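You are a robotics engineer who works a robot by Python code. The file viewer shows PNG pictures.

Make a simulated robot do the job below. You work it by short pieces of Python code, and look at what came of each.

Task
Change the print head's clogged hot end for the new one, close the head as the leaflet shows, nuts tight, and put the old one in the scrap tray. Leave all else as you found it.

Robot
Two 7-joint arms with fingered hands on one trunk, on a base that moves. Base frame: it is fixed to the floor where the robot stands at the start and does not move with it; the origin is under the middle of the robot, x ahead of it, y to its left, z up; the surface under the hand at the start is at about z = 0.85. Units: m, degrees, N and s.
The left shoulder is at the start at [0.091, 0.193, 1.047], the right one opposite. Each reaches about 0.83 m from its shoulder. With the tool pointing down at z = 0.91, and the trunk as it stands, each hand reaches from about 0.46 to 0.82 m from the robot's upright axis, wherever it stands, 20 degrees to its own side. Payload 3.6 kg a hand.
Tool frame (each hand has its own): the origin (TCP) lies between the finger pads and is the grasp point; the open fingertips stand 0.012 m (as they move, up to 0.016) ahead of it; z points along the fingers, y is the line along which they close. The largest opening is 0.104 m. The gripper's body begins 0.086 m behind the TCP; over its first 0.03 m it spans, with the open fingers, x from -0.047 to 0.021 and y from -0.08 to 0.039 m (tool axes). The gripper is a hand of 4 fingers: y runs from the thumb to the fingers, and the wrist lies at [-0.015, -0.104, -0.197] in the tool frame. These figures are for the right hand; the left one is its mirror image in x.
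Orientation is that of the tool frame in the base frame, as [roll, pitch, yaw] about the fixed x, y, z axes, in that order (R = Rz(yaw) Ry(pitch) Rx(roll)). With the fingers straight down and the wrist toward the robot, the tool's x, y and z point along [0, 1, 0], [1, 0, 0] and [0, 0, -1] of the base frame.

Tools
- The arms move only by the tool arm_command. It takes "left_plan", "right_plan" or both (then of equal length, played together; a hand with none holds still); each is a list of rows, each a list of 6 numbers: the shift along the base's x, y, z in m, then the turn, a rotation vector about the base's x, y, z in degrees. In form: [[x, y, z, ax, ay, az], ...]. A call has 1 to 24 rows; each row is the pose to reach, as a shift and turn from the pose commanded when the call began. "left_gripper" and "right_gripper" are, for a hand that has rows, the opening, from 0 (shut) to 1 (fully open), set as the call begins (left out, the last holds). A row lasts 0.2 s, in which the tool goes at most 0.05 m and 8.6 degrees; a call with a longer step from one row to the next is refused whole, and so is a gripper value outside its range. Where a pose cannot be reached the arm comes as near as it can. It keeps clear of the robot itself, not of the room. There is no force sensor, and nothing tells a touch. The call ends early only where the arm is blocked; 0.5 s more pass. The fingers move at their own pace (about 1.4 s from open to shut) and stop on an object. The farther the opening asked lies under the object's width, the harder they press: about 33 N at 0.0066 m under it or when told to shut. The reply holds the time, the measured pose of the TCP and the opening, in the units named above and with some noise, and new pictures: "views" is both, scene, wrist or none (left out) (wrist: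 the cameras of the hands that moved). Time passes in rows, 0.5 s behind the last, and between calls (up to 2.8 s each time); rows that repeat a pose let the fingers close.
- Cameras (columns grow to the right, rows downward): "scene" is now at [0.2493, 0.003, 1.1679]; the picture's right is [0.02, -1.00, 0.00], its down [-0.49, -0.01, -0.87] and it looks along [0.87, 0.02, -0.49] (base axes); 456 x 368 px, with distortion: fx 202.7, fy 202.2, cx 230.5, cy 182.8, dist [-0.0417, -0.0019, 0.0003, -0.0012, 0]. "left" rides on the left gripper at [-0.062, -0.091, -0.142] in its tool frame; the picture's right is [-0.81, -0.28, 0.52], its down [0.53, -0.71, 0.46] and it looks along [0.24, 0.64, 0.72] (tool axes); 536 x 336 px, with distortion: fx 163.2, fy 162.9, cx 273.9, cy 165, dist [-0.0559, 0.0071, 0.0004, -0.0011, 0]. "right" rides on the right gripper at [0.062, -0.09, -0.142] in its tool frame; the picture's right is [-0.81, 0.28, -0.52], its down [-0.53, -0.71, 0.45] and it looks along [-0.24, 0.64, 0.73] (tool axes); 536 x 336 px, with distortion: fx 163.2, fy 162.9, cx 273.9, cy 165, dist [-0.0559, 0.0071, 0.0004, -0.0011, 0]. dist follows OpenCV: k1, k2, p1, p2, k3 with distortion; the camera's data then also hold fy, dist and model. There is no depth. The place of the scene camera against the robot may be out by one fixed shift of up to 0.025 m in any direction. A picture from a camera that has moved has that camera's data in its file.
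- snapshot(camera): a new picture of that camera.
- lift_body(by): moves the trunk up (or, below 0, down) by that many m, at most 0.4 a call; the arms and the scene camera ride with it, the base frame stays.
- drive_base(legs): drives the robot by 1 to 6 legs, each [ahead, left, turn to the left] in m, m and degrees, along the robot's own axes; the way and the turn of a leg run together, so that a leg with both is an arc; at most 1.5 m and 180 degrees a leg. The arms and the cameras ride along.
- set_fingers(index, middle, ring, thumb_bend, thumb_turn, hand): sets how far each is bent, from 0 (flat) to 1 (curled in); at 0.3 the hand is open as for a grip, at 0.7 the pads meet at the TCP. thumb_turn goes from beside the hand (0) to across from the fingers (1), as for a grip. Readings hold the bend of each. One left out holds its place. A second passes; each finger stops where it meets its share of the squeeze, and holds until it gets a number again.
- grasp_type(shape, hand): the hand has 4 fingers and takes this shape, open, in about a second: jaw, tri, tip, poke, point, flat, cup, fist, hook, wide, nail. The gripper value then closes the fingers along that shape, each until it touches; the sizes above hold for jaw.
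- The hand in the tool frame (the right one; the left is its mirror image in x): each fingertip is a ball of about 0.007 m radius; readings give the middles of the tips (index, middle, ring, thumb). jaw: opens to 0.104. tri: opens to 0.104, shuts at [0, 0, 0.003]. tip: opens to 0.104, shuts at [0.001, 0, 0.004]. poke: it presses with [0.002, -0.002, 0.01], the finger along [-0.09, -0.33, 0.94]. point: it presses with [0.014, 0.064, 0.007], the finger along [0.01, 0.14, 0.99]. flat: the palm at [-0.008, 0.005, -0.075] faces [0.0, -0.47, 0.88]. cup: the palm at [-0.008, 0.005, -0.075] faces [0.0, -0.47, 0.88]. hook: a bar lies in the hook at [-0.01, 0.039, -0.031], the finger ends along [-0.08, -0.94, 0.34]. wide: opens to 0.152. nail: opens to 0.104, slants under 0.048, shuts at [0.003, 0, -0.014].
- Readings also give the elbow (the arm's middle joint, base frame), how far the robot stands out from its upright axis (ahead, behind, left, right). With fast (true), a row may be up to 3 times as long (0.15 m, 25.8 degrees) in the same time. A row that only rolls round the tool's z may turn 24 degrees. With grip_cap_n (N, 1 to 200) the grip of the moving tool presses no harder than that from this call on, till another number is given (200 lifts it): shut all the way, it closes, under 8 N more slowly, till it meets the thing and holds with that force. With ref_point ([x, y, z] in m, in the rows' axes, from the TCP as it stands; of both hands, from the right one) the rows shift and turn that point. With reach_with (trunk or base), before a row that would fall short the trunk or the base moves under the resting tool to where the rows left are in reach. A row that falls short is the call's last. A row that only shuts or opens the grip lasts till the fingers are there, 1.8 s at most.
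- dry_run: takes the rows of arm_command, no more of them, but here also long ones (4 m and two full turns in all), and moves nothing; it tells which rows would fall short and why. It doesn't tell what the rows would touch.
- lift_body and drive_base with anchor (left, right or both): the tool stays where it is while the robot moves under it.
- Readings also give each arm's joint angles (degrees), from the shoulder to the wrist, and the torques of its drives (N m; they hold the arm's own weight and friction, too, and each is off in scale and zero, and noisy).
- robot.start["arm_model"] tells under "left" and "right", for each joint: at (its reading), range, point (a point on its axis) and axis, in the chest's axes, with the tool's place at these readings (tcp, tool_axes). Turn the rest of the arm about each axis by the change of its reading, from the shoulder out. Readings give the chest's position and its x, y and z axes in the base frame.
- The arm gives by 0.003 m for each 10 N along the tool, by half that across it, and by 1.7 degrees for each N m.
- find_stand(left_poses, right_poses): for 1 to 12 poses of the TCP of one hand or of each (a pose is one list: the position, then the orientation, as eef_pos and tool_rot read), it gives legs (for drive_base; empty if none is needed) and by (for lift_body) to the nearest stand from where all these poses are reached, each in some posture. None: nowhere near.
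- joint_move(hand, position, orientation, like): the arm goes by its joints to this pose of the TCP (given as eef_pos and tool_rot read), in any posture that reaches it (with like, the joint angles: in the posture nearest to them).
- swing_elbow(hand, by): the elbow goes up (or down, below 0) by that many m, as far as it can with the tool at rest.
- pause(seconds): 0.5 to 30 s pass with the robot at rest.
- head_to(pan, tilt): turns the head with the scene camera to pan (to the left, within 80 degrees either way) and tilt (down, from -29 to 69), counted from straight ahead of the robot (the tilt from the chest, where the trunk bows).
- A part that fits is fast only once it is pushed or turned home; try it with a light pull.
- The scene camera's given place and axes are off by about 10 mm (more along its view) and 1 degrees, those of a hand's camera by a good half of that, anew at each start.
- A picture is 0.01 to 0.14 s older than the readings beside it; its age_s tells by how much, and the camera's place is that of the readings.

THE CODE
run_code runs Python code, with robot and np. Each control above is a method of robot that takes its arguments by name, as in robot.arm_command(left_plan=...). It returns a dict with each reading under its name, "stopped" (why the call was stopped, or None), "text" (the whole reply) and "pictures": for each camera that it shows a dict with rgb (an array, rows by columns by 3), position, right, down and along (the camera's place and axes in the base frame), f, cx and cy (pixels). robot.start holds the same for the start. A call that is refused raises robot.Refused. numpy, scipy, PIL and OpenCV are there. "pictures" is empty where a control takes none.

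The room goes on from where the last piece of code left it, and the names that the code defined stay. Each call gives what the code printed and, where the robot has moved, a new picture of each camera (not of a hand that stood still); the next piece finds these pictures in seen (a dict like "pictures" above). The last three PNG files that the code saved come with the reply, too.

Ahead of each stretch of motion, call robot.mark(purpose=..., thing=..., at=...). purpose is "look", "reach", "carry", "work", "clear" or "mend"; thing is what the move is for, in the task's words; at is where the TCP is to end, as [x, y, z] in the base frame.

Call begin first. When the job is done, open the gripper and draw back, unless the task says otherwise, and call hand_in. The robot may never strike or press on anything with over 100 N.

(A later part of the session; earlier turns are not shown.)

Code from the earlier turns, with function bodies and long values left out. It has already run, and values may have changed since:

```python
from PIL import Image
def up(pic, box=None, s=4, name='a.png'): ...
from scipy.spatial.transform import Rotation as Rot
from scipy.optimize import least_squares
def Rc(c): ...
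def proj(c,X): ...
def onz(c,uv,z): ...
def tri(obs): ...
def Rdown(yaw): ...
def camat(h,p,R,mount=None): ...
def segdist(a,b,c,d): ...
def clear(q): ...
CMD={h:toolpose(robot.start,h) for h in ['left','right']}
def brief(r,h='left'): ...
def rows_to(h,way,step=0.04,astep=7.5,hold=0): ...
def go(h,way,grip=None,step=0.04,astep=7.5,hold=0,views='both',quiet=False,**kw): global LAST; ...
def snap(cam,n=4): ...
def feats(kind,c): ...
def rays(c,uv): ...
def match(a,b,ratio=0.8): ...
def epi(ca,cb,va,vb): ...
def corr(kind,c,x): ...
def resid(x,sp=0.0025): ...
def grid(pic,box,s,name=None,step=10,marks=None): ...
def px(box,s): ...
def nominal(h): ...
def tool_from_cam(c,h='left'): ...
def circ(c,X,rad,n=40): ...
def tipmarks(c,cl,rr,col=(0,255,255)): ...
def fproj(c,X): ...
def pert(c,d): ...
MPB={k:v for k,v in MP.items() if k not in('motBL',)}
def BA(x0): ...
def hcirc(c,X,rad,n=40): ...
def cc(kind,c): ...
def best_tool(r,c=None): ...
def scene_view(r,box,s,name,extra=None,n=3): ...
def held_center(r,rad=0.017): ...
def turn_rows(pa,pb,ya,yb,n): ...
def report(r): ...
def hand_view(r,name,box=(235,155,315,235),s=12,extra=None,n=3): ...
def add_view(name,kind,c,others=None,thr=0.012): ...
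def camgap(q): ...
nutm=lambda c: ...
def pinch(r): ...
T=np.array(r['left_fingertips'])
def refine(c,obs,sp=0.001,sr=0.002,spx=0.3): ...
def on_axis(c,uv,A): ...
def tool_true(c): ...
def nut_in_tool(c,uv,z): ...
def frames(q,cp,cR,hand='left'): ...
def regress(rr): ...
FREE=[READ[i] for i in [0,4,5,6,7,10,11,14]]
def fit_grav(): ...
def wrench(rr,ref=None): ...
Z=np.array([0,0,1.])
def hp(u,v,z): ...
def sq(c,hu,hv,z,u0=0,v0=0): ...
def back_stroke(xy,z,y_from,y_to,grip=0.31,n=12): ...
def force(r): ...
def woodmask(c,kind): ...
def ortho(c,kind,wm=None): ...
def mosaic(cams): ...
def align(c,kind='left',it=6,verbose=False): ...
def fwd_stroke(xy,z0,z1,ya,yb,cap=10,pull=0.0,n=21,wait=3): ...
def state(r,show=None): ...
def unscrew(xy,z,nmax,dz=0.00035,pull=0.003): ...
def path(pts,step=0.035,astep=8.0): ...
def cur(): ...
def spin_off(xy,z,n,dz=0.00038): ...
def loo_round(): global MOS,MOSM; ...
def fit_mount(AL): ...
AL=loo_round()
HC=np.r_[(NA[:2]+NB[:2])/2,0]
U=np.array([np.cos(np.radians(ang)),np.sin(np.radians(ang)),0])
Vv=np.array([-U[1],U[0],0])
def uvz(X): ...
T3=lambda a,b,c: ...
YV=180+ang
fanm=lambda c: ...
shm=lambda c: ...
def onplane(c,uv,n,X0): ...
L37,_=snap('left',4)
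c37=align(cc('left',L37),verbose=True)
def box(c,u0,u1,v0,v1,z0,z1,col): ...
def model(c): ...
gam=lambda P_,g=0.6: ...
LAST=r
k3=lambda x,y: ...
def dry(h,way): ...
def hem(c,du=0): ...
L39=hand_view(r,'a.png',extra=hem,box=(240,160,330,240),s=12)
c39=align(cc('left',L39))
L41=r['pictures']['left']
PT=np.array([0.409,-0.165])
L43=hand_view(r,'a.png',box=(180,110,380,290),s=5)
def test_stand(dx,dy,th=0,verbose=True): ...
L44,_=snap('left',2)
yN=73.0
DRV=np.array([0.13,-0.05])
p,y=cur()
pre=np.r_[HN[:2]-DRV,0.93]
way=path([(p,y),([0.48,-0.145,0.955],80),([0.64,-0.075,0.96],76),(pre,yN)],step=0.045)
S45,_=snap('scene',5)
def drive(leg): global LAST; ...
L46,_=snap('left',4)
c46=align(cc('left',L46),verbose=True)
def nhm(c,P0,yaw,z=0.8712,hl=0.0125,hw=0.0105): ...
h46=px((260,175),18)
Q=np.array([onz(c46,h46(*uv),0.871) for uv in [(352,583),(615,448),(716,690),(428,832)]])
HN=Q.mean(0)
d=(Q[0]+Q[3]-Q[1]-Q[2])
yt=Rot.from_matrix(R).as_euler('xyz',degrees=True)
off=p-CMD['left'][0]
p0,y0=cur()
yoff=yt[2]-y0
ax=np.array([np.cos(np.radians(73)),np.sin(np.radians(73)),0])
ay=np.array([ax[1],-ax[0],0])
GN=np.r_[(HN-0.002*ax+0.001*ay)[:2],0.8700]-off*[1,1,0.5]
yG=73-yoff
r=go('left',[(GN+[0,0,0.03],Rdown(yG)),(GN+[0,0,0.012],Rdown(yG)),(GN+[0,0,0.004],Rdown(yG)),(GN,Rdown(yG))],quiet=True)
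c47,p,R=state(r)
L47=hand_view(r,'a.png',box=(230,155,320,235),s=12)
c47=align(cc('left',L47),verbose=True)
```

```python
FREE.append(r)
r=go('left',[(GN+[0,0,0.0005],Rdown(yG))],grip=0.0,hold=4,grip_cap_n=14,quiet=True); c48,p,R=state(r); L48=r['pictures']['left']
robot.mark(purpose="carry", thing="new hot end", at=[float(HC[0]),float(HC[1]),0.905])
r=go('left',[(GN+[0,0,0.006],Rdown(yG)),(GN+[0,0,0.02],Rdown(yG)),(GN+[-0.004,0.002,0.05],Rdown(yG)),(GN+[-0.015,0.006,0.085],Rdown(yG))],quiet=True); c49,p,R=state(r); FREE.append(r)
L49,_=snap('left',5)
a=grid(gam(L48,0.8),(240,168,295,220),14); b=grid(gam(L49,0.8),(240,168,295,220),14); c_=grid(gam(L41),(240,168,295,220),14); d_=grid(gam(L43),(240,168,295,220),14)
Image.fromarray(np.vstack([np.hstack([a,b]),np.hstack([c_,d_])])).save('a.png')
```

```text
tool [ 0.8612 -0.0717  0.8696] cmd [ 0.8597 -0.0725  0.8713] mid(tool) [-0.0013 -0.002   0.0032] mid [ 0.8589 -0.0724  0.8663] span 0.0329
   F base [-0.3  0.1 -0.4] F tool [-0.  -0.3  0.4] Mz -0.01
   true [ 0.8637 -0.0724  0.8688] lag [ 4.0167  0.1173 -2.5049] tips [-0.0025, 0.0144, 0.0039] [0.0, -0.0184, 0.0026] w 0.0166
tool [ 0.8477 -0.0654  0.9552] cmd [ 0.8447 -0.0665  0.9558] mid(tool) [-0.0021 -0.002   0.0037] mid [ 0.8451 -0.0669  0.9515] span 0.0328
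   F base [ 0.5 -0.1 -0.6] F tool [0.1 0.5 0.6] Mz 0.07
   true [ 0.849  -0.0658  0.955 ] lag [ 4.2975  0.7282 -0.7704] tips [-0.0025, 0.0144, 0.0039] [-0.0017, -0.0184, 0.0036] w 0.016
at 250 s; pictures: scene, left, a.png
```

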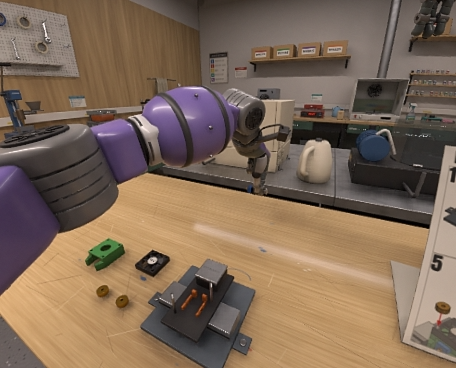

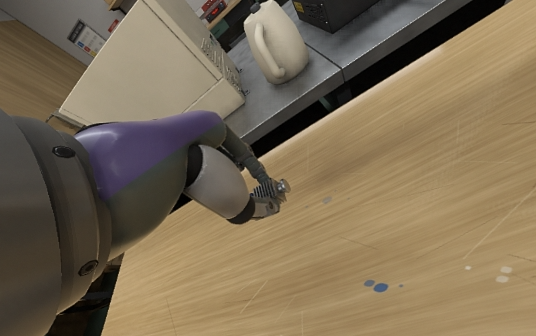

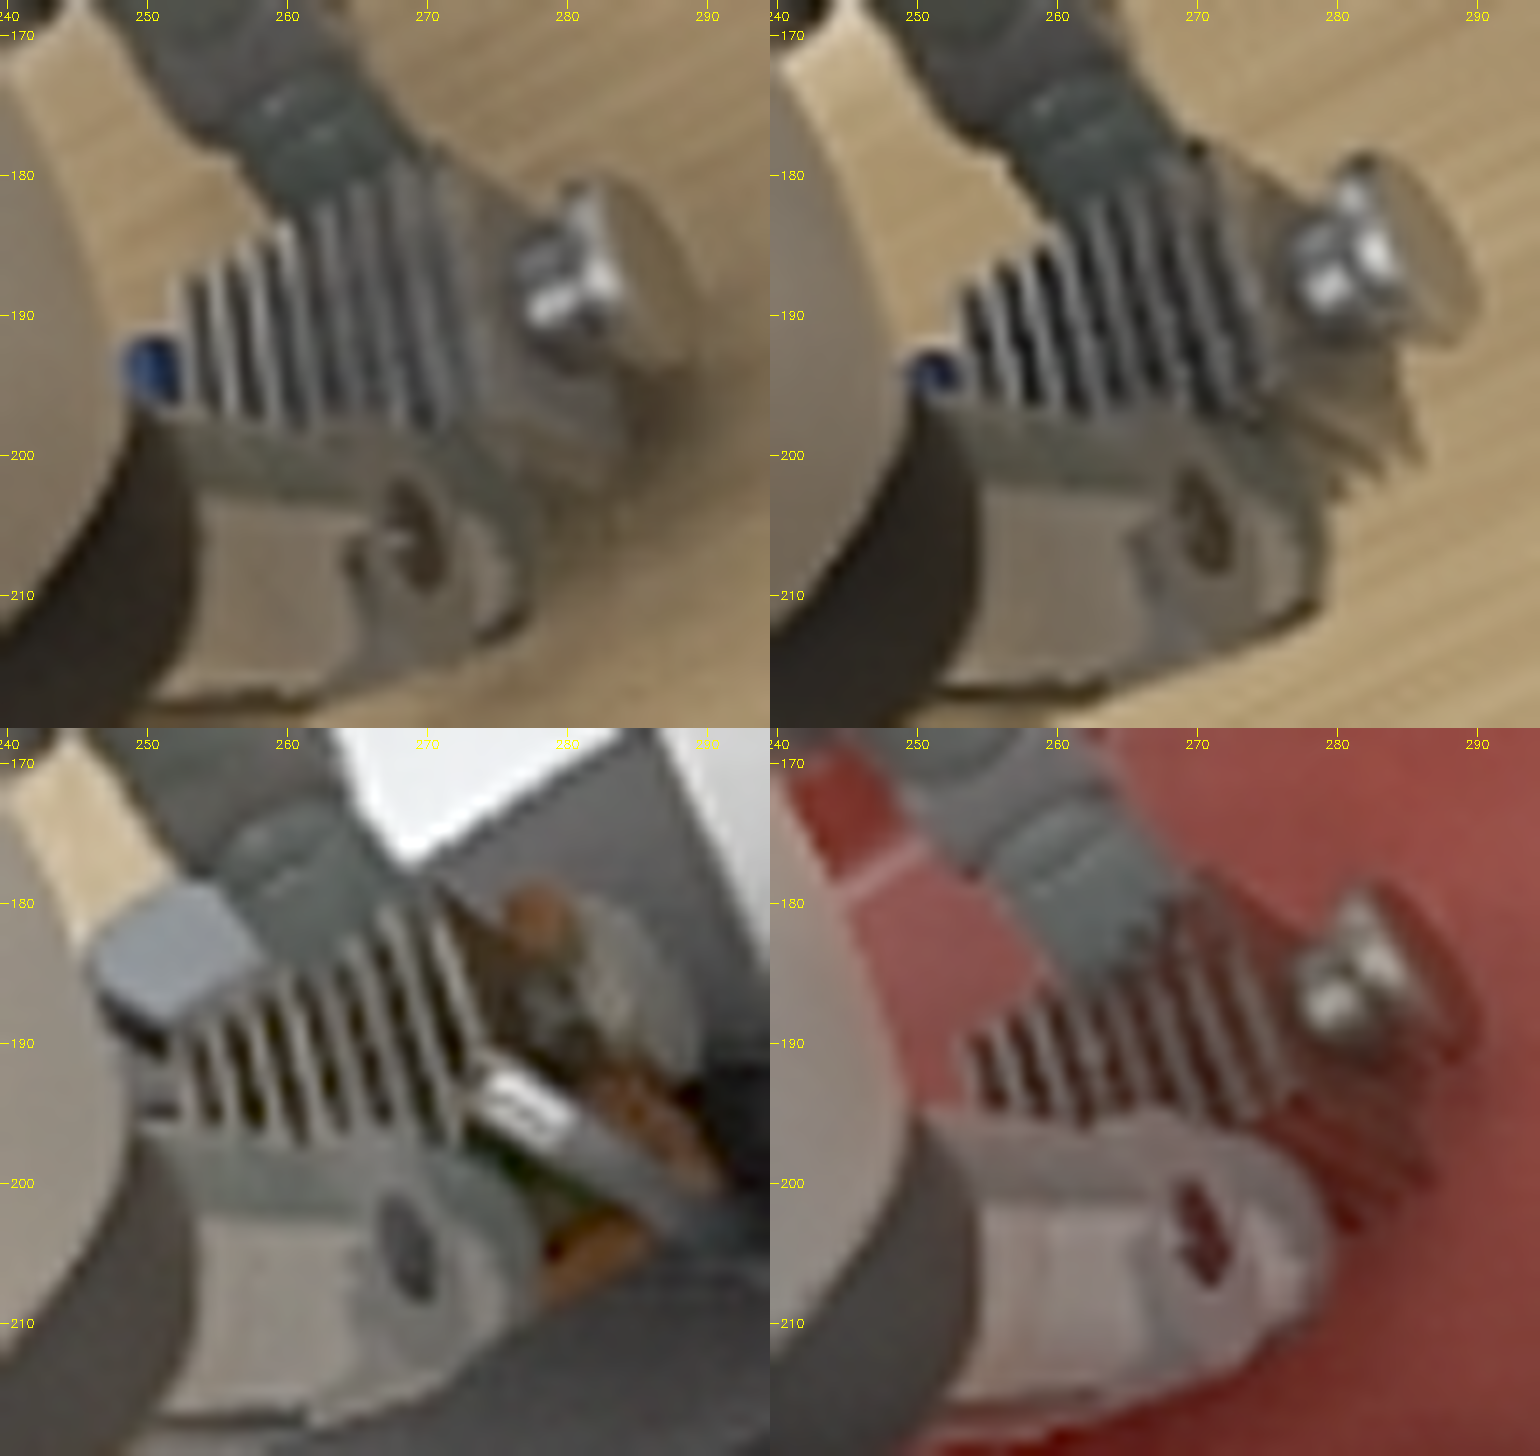

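```python
b=LAST['robot x, y, heading']; Rb=Rot.from_euler('z',b[2],degrees=True).as_matrix()[:2,:2]; leg=Rb.T@(np.array([0.0034,0])-b[:2])
r=drive([float(leg[0]),float(leg[1]),0.0])
c,p,R=state(r); off=p-CMD['left'][0]; print(off, Rot.from_matrix(R).as_euler('xyz',degrees=True),cur())
p,y=cur(); T=hp(0.002,0.0,0.935)-off*[1,1,0]-[0.0005,-0.0005,0]
r=go('left',path([(p,y),([0.64,0.005,0.962],110),(T+[0.006,0,0.022],YV-6),(T+[0,0,0.008],YV),(T,YV)]),astep=8.6,quiet=True); FREE.append(r); TH,res=fit_grav()
c50,p,R=state(r); print(uvz(p),Rot.from_matrix(R).as_euler('xyz',degrees=True))
L50,_=snap('left',6); c50=align(cc('left',L50),verbose=True); S50,_=snap('scene',6)
grid(gam(L50,0.7),(240,165,315,230),15,'a.png'); grid(gam(S50,0.7),(205,205,265,275),16,'b.png')
```

```text
stopped None base [-0.001 -0.003  0.   ] cmd [ 0.7106 -0.0176  0.9558]
t 251.4 stopped None left [0.7187, -0.0142, 0.9558] [-179.9, 0.0, 72.9] w 0.016 bend [0.65, 1.0, 1.0, 0.62, 1.0]
  q [132.2, 8.5, -85.1, 52.7, 74.7, -66.7, 29.9] tau [21.21, -0.6, 6.03, -0.45, -0.15, 0.58, 0.09]
  tips [[-0.0025, 0.0144, 0.0039], [0.0085, -0.0023, -0.0588], [0.0248, -0.0039, -0.0663], [-0.0017, -0.0184, 0.0036]] chest [0.0746, -0.0014, 1.0729] base [-0.001, -0.003, 0.0]
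tool [ 0.7187 -0.0142  0.9558] cmd [ 0.7106 -0.0176  0.9558] mid(tool) [-0.0021 -0.002   0.0037] mid [ 0.7162 -0.0156  0.9521] span 0.0328
   F base [-0.1 -0.1 -0.8] F tool [-0.1 -0.   0.8] Mz 0.01
Traceback (most recent call last):
  File "code73", line 4, in <module>
    c,p,R=state(r); off=p-CMD['left'][0]; print(off, Rot.from_matrix(R).as_euler('xyz',degrees=True),cur())
          ~~~~~^^^
  File "code35", line 9, in state
    pinch(r); force(r); c=align(cc('left',r['pictures']['left'])); p,R=tool_true(c); print('   true',p,'lag',(p-CMD['left'][0])*1000,'tips',r['left_fingertips'][0],r['left_fingertips'][3],'w',r['left_grip_width'])
                                          ~~~~~~~~~~~~~^^^^^^^^
KeyError: 'left'
at 251 s; pictures: scene, right, left
```

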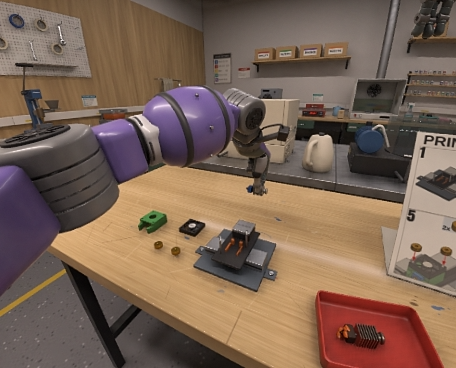

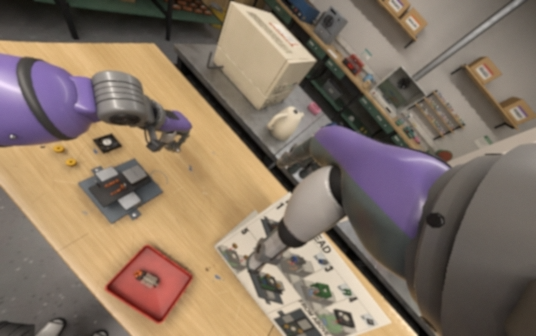

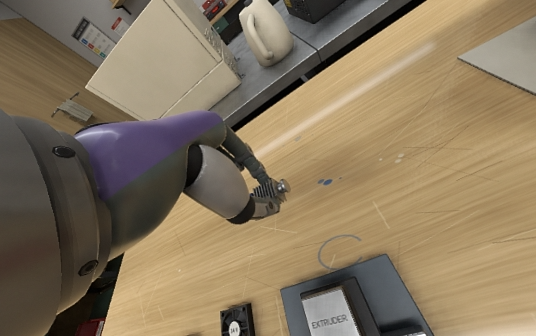

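```python
Lx,_=snap('left',3); c=align(cc('left',Lx),it=10,verbose=True); p,R=tool_true(c); e=Rot.from_matrix(R).as_euler('xyz',degrees=True); print(p,e)
CMD['left']=((p+np.array(LAST['left_eef_pos']))/2-[0.0003,-0.0007,-0.0003],Rdown((e[2]+72.9)/2))
p,y=cur(); T=hp(0.002,0.0,0.935)-[0.0008,-0.0012,0]
r=go('left',path([(p,y),([0.64,0.005,0.962],110),(T+[0.006,0,0.022],YV-6),(T+[0,0,0.008],YV),(T,YV)]),astep=8.6,quiet=True); FREE.append(r); TH,res=fit_grav()
c50,p,R=state(r); print(uvz(p),Rot.from_matrix(R).as_euler('xyz',degrees=True))
L50,_=snap('left',6); c50=align(cc('left',L50),verbose=True); S50,_=snap('scene',6)
grid(gam(L50,0.7),(240,165,315,230),15,'a.png'); grid(gam(S50,0.7),(205,205,265,275),16,'b.png')
```

```text
align [ 2.   -1.24  1.2   0.79  0.13  2.97] sd [0.07 0.06 0.08 0.15 0.32 0.08] ncc 0.81 114940
[ 0.7182 -0.0159  0.9548] [-179.8173    0.0469   73.0797]
tool [0.5524 0.0382 0.936 ] cmd [0.5534 0.0377 0.935 ] mid(tool) [-0.0013 -0.0015  0.0039] mid [0.5532 0.0364 0.9321] span 0.0301
   F base [ 0.3  0.2 -0.3] F tool [-0.3  0.3  0.3] Mz -0.03
   true [0.5528 0.0374 0.9361] lag [-0.5806 -0.2337  1.0704] tips [-0.0026, 0.0135, 0.005] [0.0, -0.0164, 0.0028] w 0.0139
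[  0.4   0.4 936.1] [-179.7522    0.1063  159.7471]
align [ 0.69  0.17  0.19 -0.94  0.92  1.31] sd [0.04 0.04 0.03 0.13 0.13 0.06] ncc 0.7 144533
at 254 s; pictures: scene, left, a.png, b.png
```

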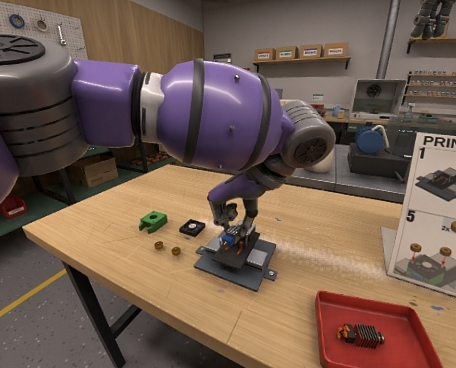

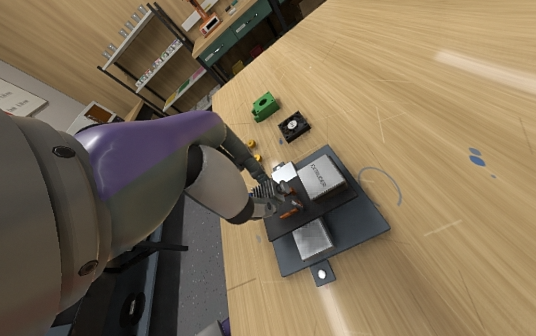

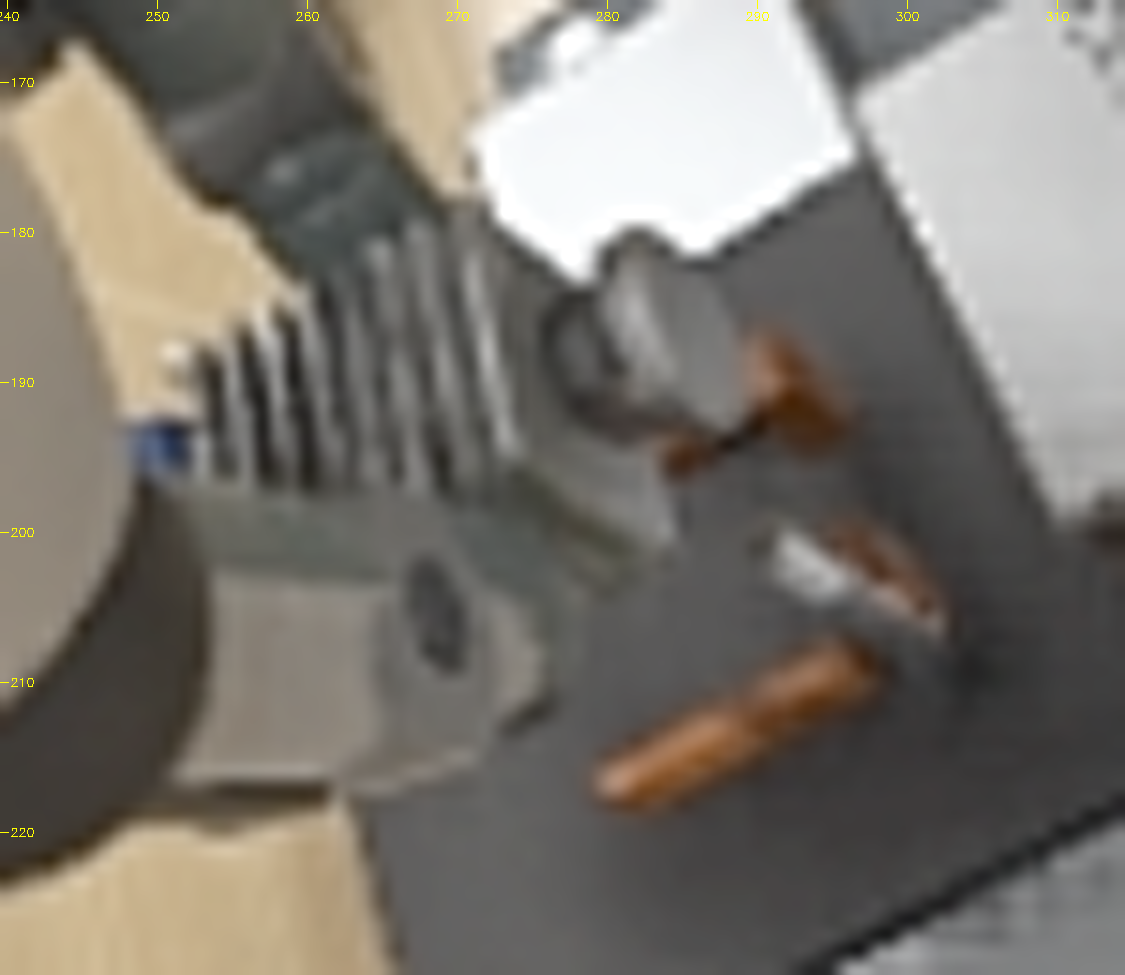

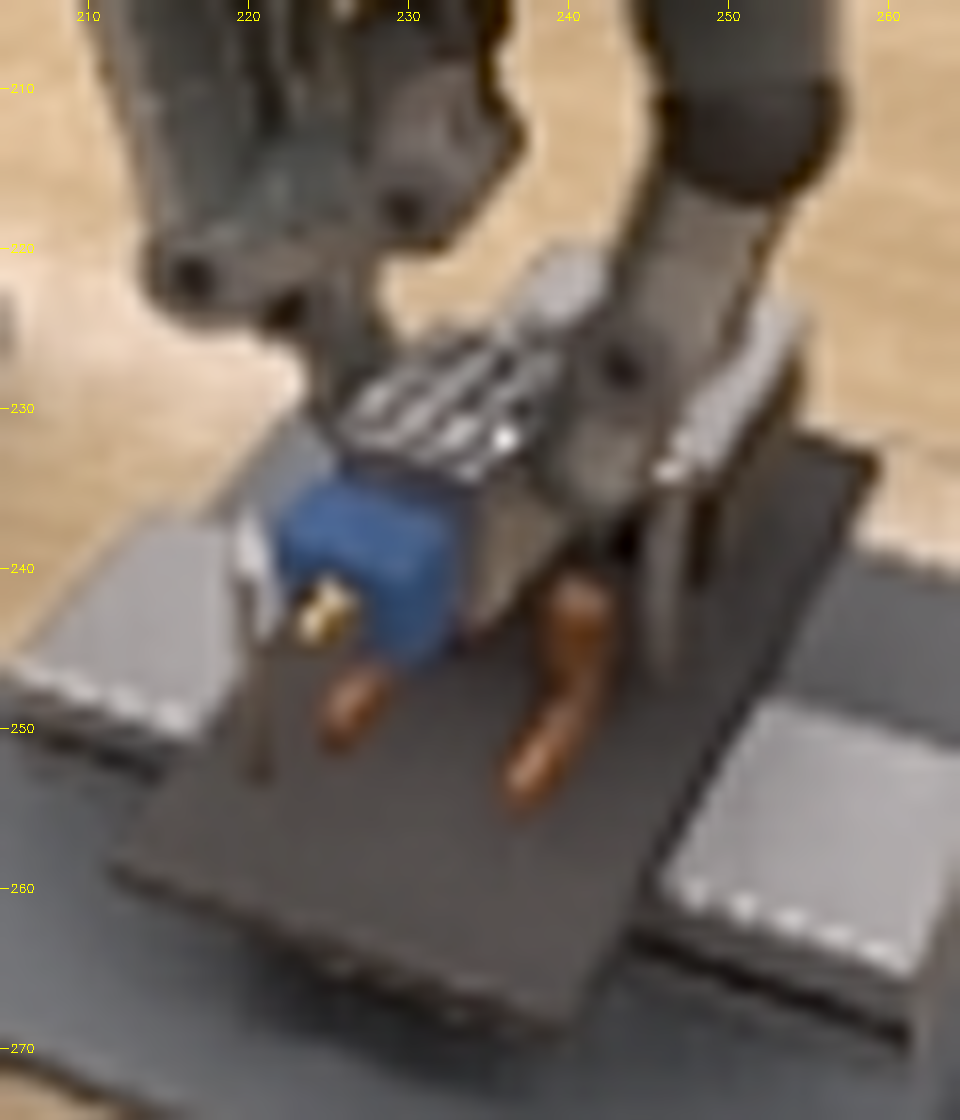

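```python
RH=np.stack([U,Vv,Z],1)
def he_lines(hw=0.010,hh=0.010):
    Ls=[]
    for i in range(8):
        u=-0.012+i*0.024/7; Ls.append(np.array([[u,hw,hh],[u,-hw,hh]]))
    Ls.append(np.array([[0.0126,hw,hh],[0.0126,hw,-hh],[0.0126,-hw,-hh],[0.0126,-hw,hh]]))
    t=np.linspace(0,2*np.pi,30); Ls.append(np.c_[np.full(30,0.0232),0.0078*np.cos(t),0.0078*np.sin(t)])
    return Ls
def he_front():
    return [np.array([[-0.0126,0.01,0.01],[-0.0126,-0.01,0.01],[-0.0126,-0.01,-0.01],[0.0126,-0.01,-0.01]]),np.array([[-0.0126,-0.01,0.01],[0.0126,-0.01,0.01],[0.0126,0.01,0.01],[-0.0126,0.01,0.01]]),
            np.array([[-0.018,0.009,0.007],[-0.029,0.009,0.007],[-0.029,-0.009,0.007],[-0.018,-0.009,0.007],[-0.018,0.009,0.007]]),np.array([[-0.029,-0.009,0.007],[-0.029,-0.009,-0.007],[-0.029,0.009,-0.007],[-0.029,0.009,0.007]]),np.array([[-0.029,0,0],[-0.037,0,0]])]
def draw(c,P0,R0_,Ls,col=(0,255,255)): return [(proj(c,P0+L@R0_.T),col,'line') for L in Ls]
c41=align(cc('left',L41)); p41,R41=tool_true(c41); p50,R50=tool_true(c50)
seatP=hp(0,0,0.8960); inP=R41.T@(seatP-p41); inR=R41.T@RH; print(uvz(p41),Rot.from_matrix(R41).as_euler('xyz',degrees=True),inP)
P50=p50+R50@inP; Q50=R50@inR
bx=(246,173,294,206)
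a=grid(gam(L41),bx,18,marks=draw(c41,seatP,RH,he_lines())); b=grid(gam(L50,0.7),bx,18,marks=draw(c50,P50,Q50,he_lines()))
a2=grid(gam(L41),bx,18); b2=grid(gam(L50,0.7),bx,18)
Image.fromarray(np.vstack([np.hstack([a,b]),np.hstack([a2,b2])])).save('a.png')
SA=hp(-0.0201,0.0201,0.9273); SB=hp(0.0201,-0.0201,0.9273)
def scene_cal(S):
    c=align(cc('scene',S),'scene',verbose=True); return c
cS50=scene_cal(S50)
stm=lambda c:[(proj(c,[X,[X[0],X[1],0.886]]),(255,0,0),'line') for X in (SA,SB)]+[(sq(c,0.0595,0.0305,0.886,0.021,0),(255,0,0),'line')]
grid(gam(S50,0.7),(205,215,265,275),18,'b.png',marks=draw(cS50,P50,Q50,he_front())+stm(cS50))
```

```text
[  2.3   1.2 905.8] [-179.8986   -0.1952  159.7306] [ 0.0023 -0.0012  0.0098]
align [-1.   -2.15  2.62 -2.38  1.36  6.78] sd [0.14 0.19 0.24 0.32 0.54 0.28] ncc 0.45 65098
at 254 s; pictures: a.png, b.png
```

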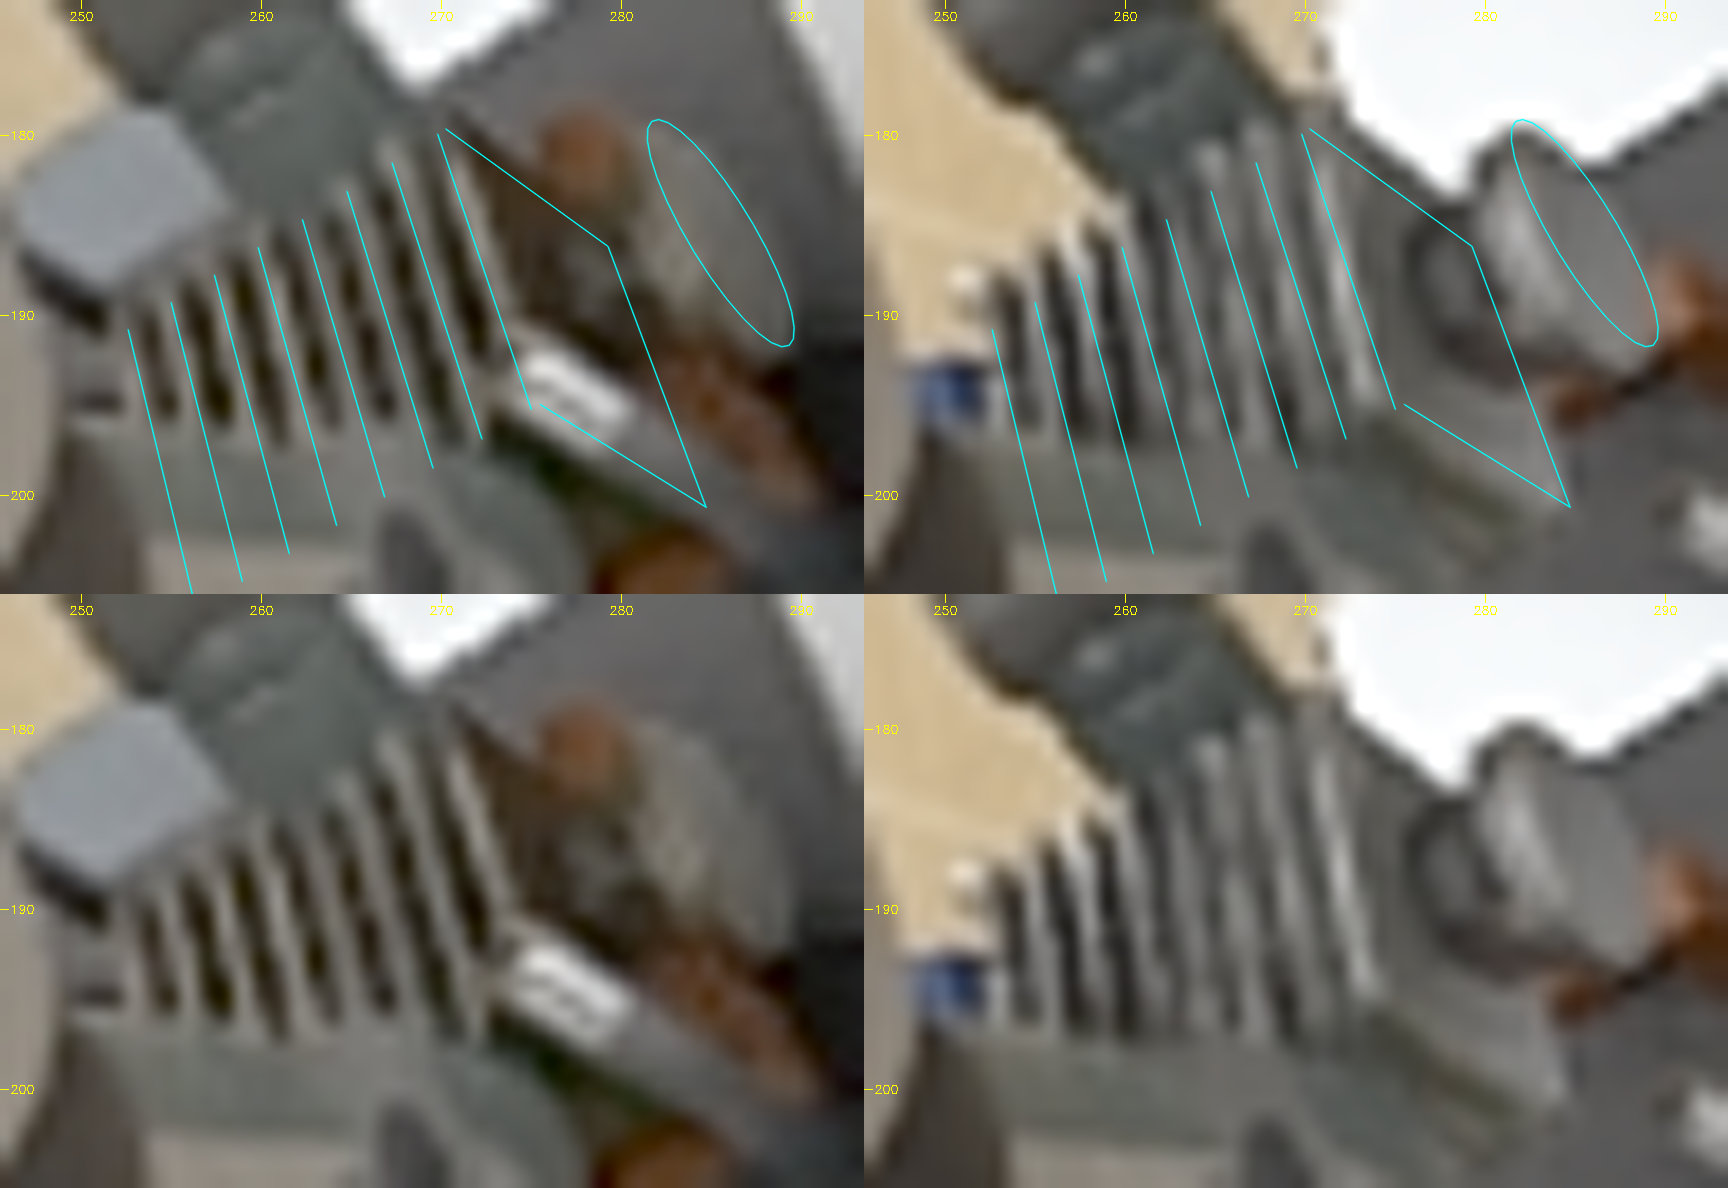

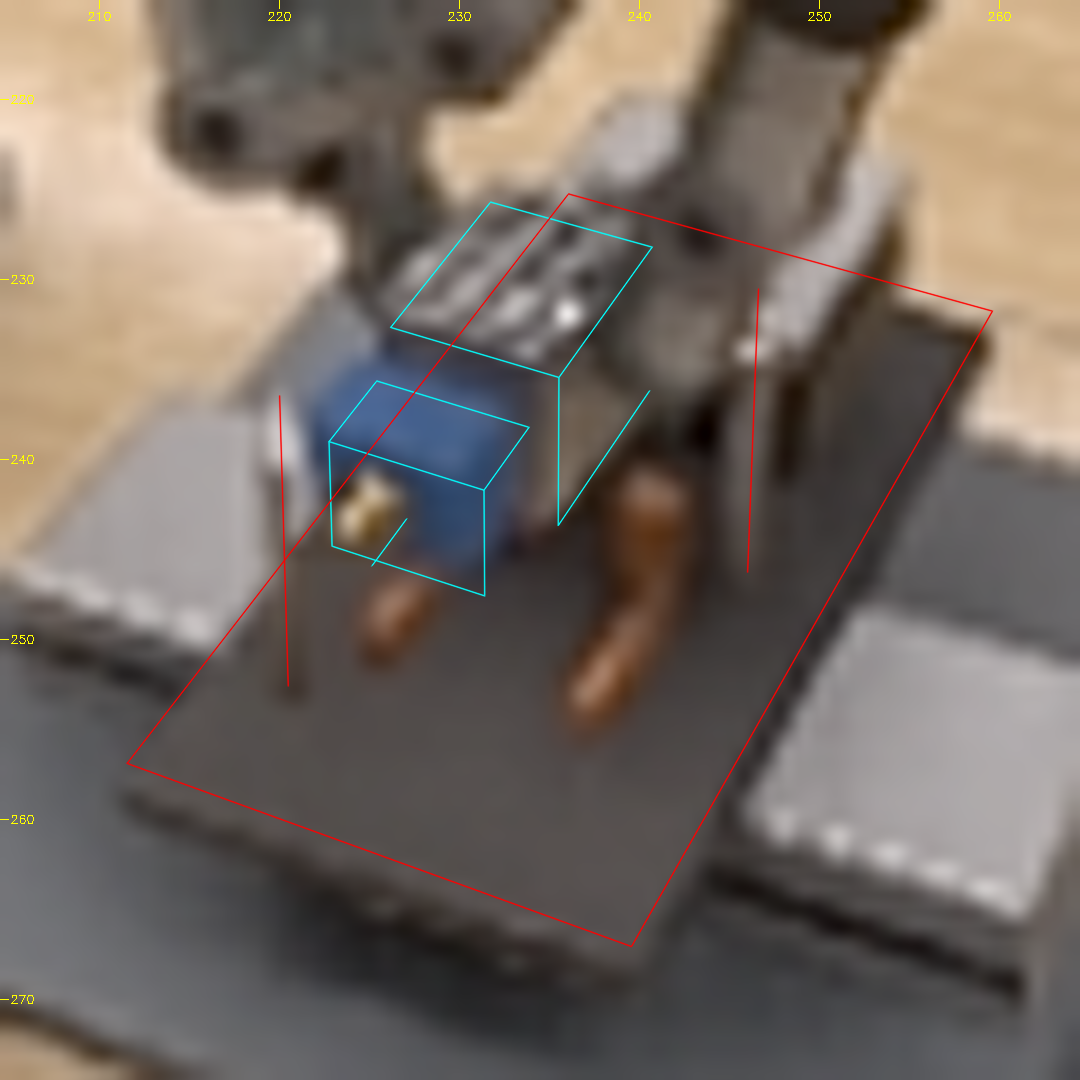

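```python
def align2(c,kind,it=10,sp=0.004,sr=0.01):
    for i in range(3): c=align(c,kind,it=it//2,verbose=(i==2))
    return c
cS50=align2(cS50,'scene')
d=np.r_[cS50['position']-cc('scene',S50)['position'],Rot.from_matrix(Rc(cS50)@Rc(cc('scene',S50)).T).as_rotvec()]; print(d*1000)
KP={k:tri([(AL[v],uv) for v,uv in MPB[k].items() if v in AL])[0] for k in ['plFL','plFR','plBR','plBL','screwR','motBR','motBL','stain','spotL']}
KP['SA']=SA; KP['SB']=SB
grid(gam(S50,0.7),(185,205,290,300),11,'a.png',marks=[(proj(cS50,np.array(list(KP.values()))),(255,0,0))])
grid(gam(S50,0.8),(216,220,246,250),36,'b.png',step=5)
grid(gam(L50,0.8),(246,173,294,206),26,'c.png',step=5)
```

```text
align [ 0.02  0.01  0.05 -0.01  0.11 -0.03] sd [0.14 0.19 0.24 0.32 0.54 0.28] ncc 0.45 64988
[-0.8911 -2.2779  3.0638 -2.1574  2.2205  6.8261]
at 254 s; pictures: a.png, b.png, c.png
```

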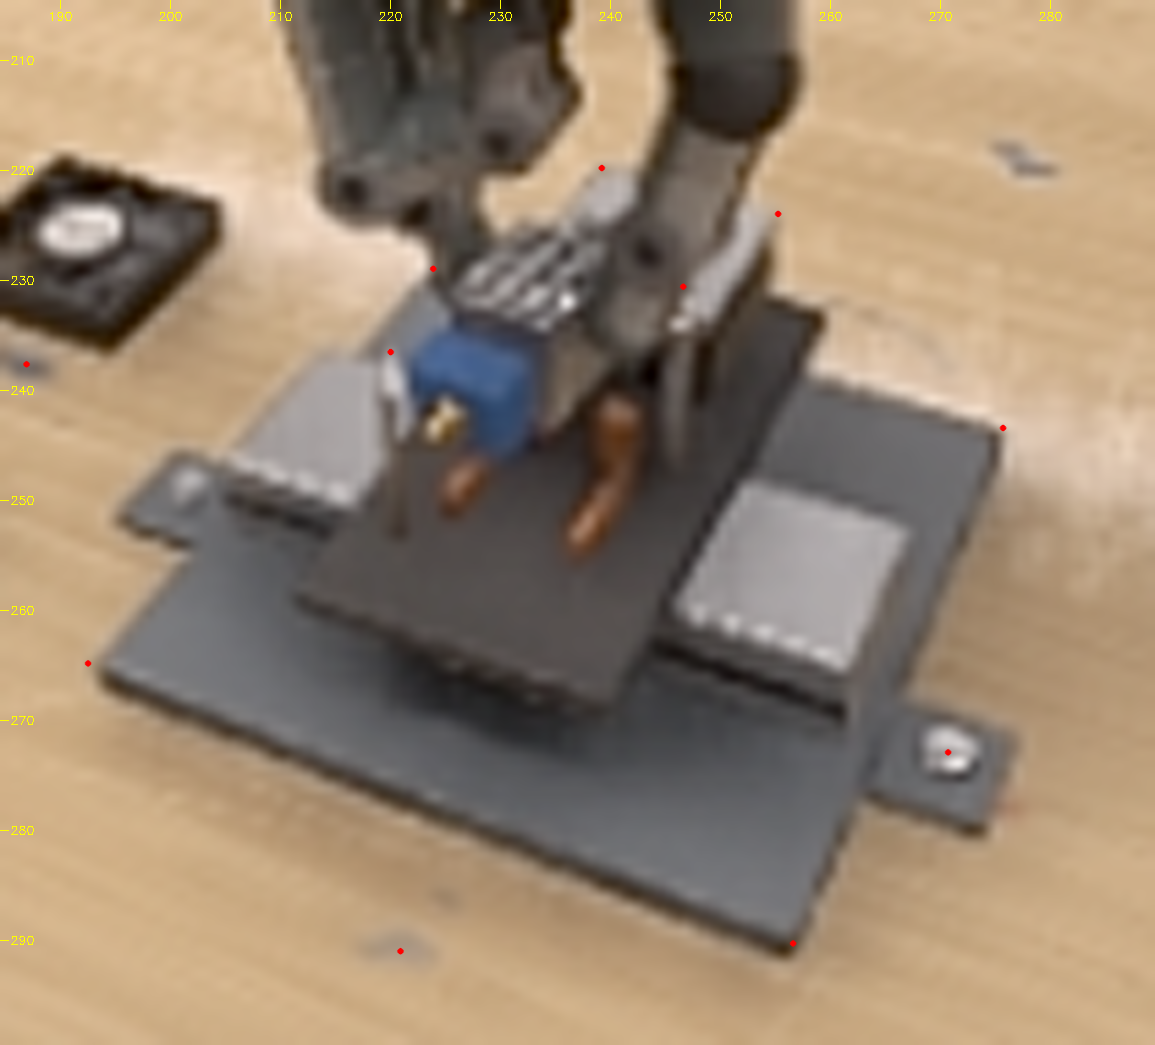

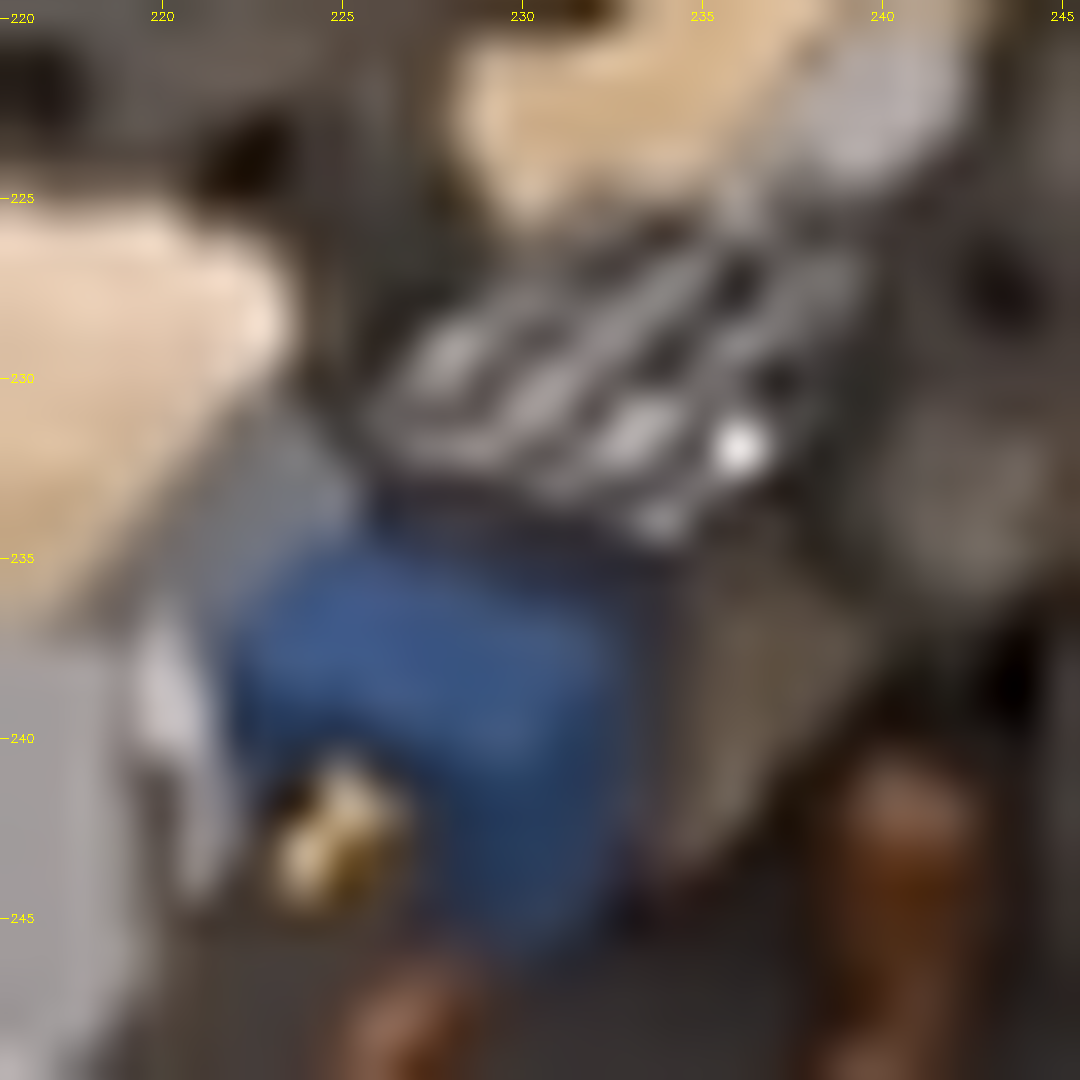

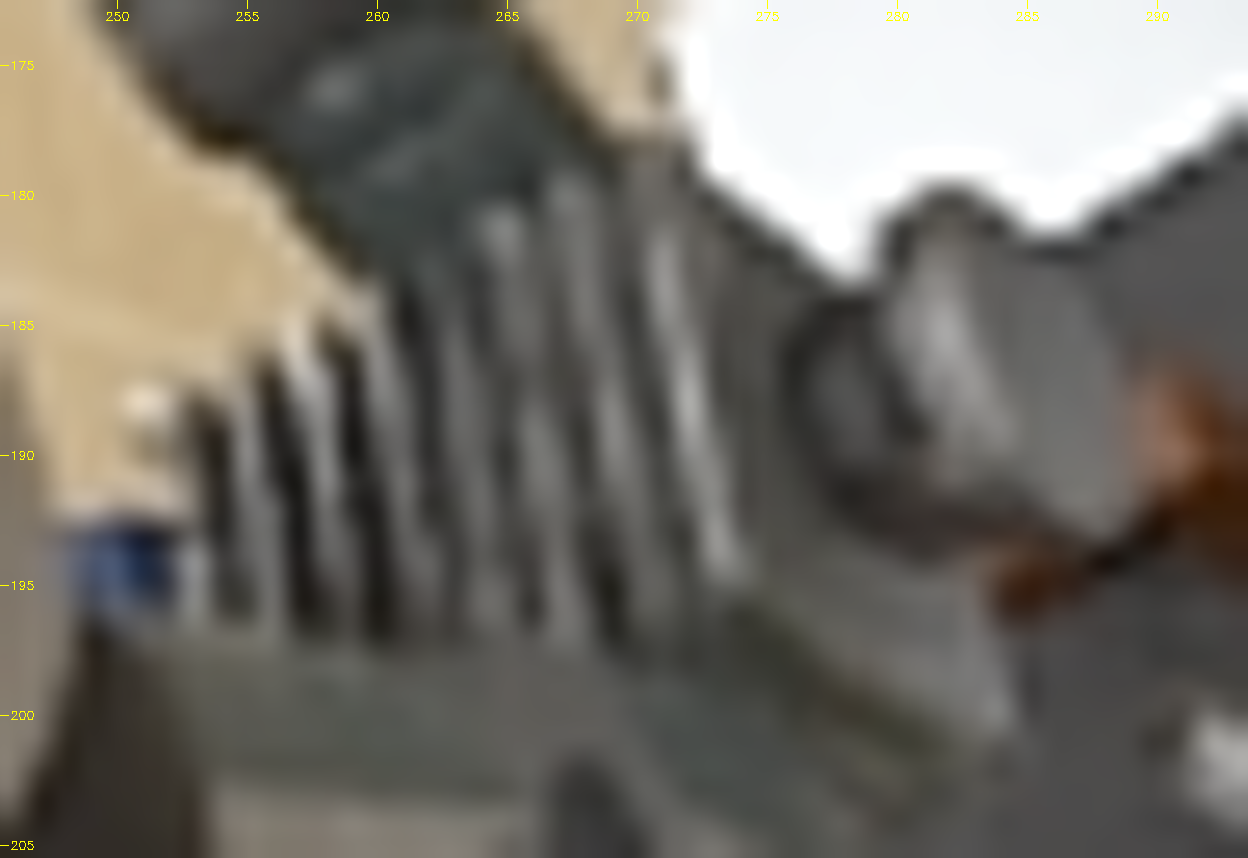

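```python
def fitpose(obs,P0,Q0,sp=0.003,sr=0.1,verbose=True):
    def f(d):
        Q=Q0@Rot.from_rotvec(d[3:]).as_matrix(); Pp=P0+d[:3]
        return np.r_[d[:3]/sp,d[3:]/sr,np.concatenate([(fproj(c,Pp+Q@(np.array(X)/1000))[0]-np.array(uv))/sg for c,X,uv,sg in obs])]
    s=least_squares(f,np.zeros(6),x_scale=[.001]*3+[.02]*3); Q=Q0@Rot.from_rotvec(s.x[3:]).as_matrix(); Pp=P0+s.x[:3]
    cov=np.linalg.inv(s.jac.T@s.jac)
    if verbose: print('centre',uvz(Pp),'rot about u,v,z',np.degrees(Rot.from_matrix(RH.T@Q).as_rotvec()).round(1),'sd',(np.sqrt(np.diag(cov))*[1000,1000,1000,57,57,57]).round(1),'res',s.fun[6:].round(1))
    return Pp,Q
def he_lines(hw=0.011,hh=0.011):
    Ls=[np.array([[u,hw,hh],[u,-hw,hh]]) for u in np.linspace(-0.0124,0.0124,8)]
    Ls.append(np.array([[0.013,hw,hh],[0.013,hw,-hh],[0.013,-hw,-hh],[0.013,-hw,hh]]))
    t=np.linspace(0,2*np.pi,30); Ls.append(np.c_[np.full(30,0.0233),0.008*np.cos(t),0.008*np.sin(t)])
    return Ls
z26=px((246,173),26); z36=px((216,220),36); fu=np.linspace(-12.4,12.4,8)
obs=[(c50,(fu[7],11,11),z26(640,150),.5),(c50,(fu[7],-11,11),z26(727,580),.4),(c50,(13,-11,-11),z26(1022,755),.4),(c50,(fu[6],11,11),z26(562,180),.5),(c50,(fu[5],11,11),z26(495,212),.5),
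(c50,(fu[2],11,11),z26(292,325),.6),(c50,(fu[1],11,11),z26(235,365),.6),(c50,(fu[0],11,11),z26(172,405),.6),(c50,(23.3,0,0),z26(1040,372),.5),
(cS50,(-13,-11,11),z36(675,540),.5),(cS50,(-13,11,11),z36(362,440),.6),(cS50,(-13,-11,-11),z36(672,885),.6),(cS50,(-37,0,0),z36(300,890),.5)]
Pn,Qn=fitpose(obs,P50,Q50)
print('in hand',R50.T@(Pn-p50),'tool',uvz(p50))
seatP=hp(0,0,0.8955)
a=grid(gam(L41),bx,18,marks=draw(c41,seatP,RH,he_lines())); b=grid(gam(L50,0.7),bx,18,marks=draw(c50,Pn,Qn,he_lines()))
a2=grid(gam(L39),(260,180,308,213),18,marks=draw(c39,seatP,RH,he_lines())); b2=grid(gam(L37),(335,268,415,323),10.8,marks=draw(c37,seatP,RH,he_lines()))
Image.fromarray(np.vstack([np.hstack([a,b]),np.hstack([a2,b2[:a2.shape[0],:a2.shape[1]]])])).save('a.png')
```

```text
centre [ -1.9   0.1 927. ] rot about u,v,z [-3.   0.5 -4.3] sd [0.3 0.4 0.5 1.2 1.2 0.9] res [-0.4 -0.7  0.9  0.7 -0.4  1.5  0.3 -0.1  0.1  0.3  0.1  0.  -0.5 -0.3
 -0.6 -0.6  0.3 -1.9  0.7  0.1 -1.3 -0.3  1.4 -0.3 -0.9  1.3]
in hand [ 0.0023 -0.0003  0.009 ] tool [  0.4   0.4 936.1]
at 254 s; pictures: a.png
```

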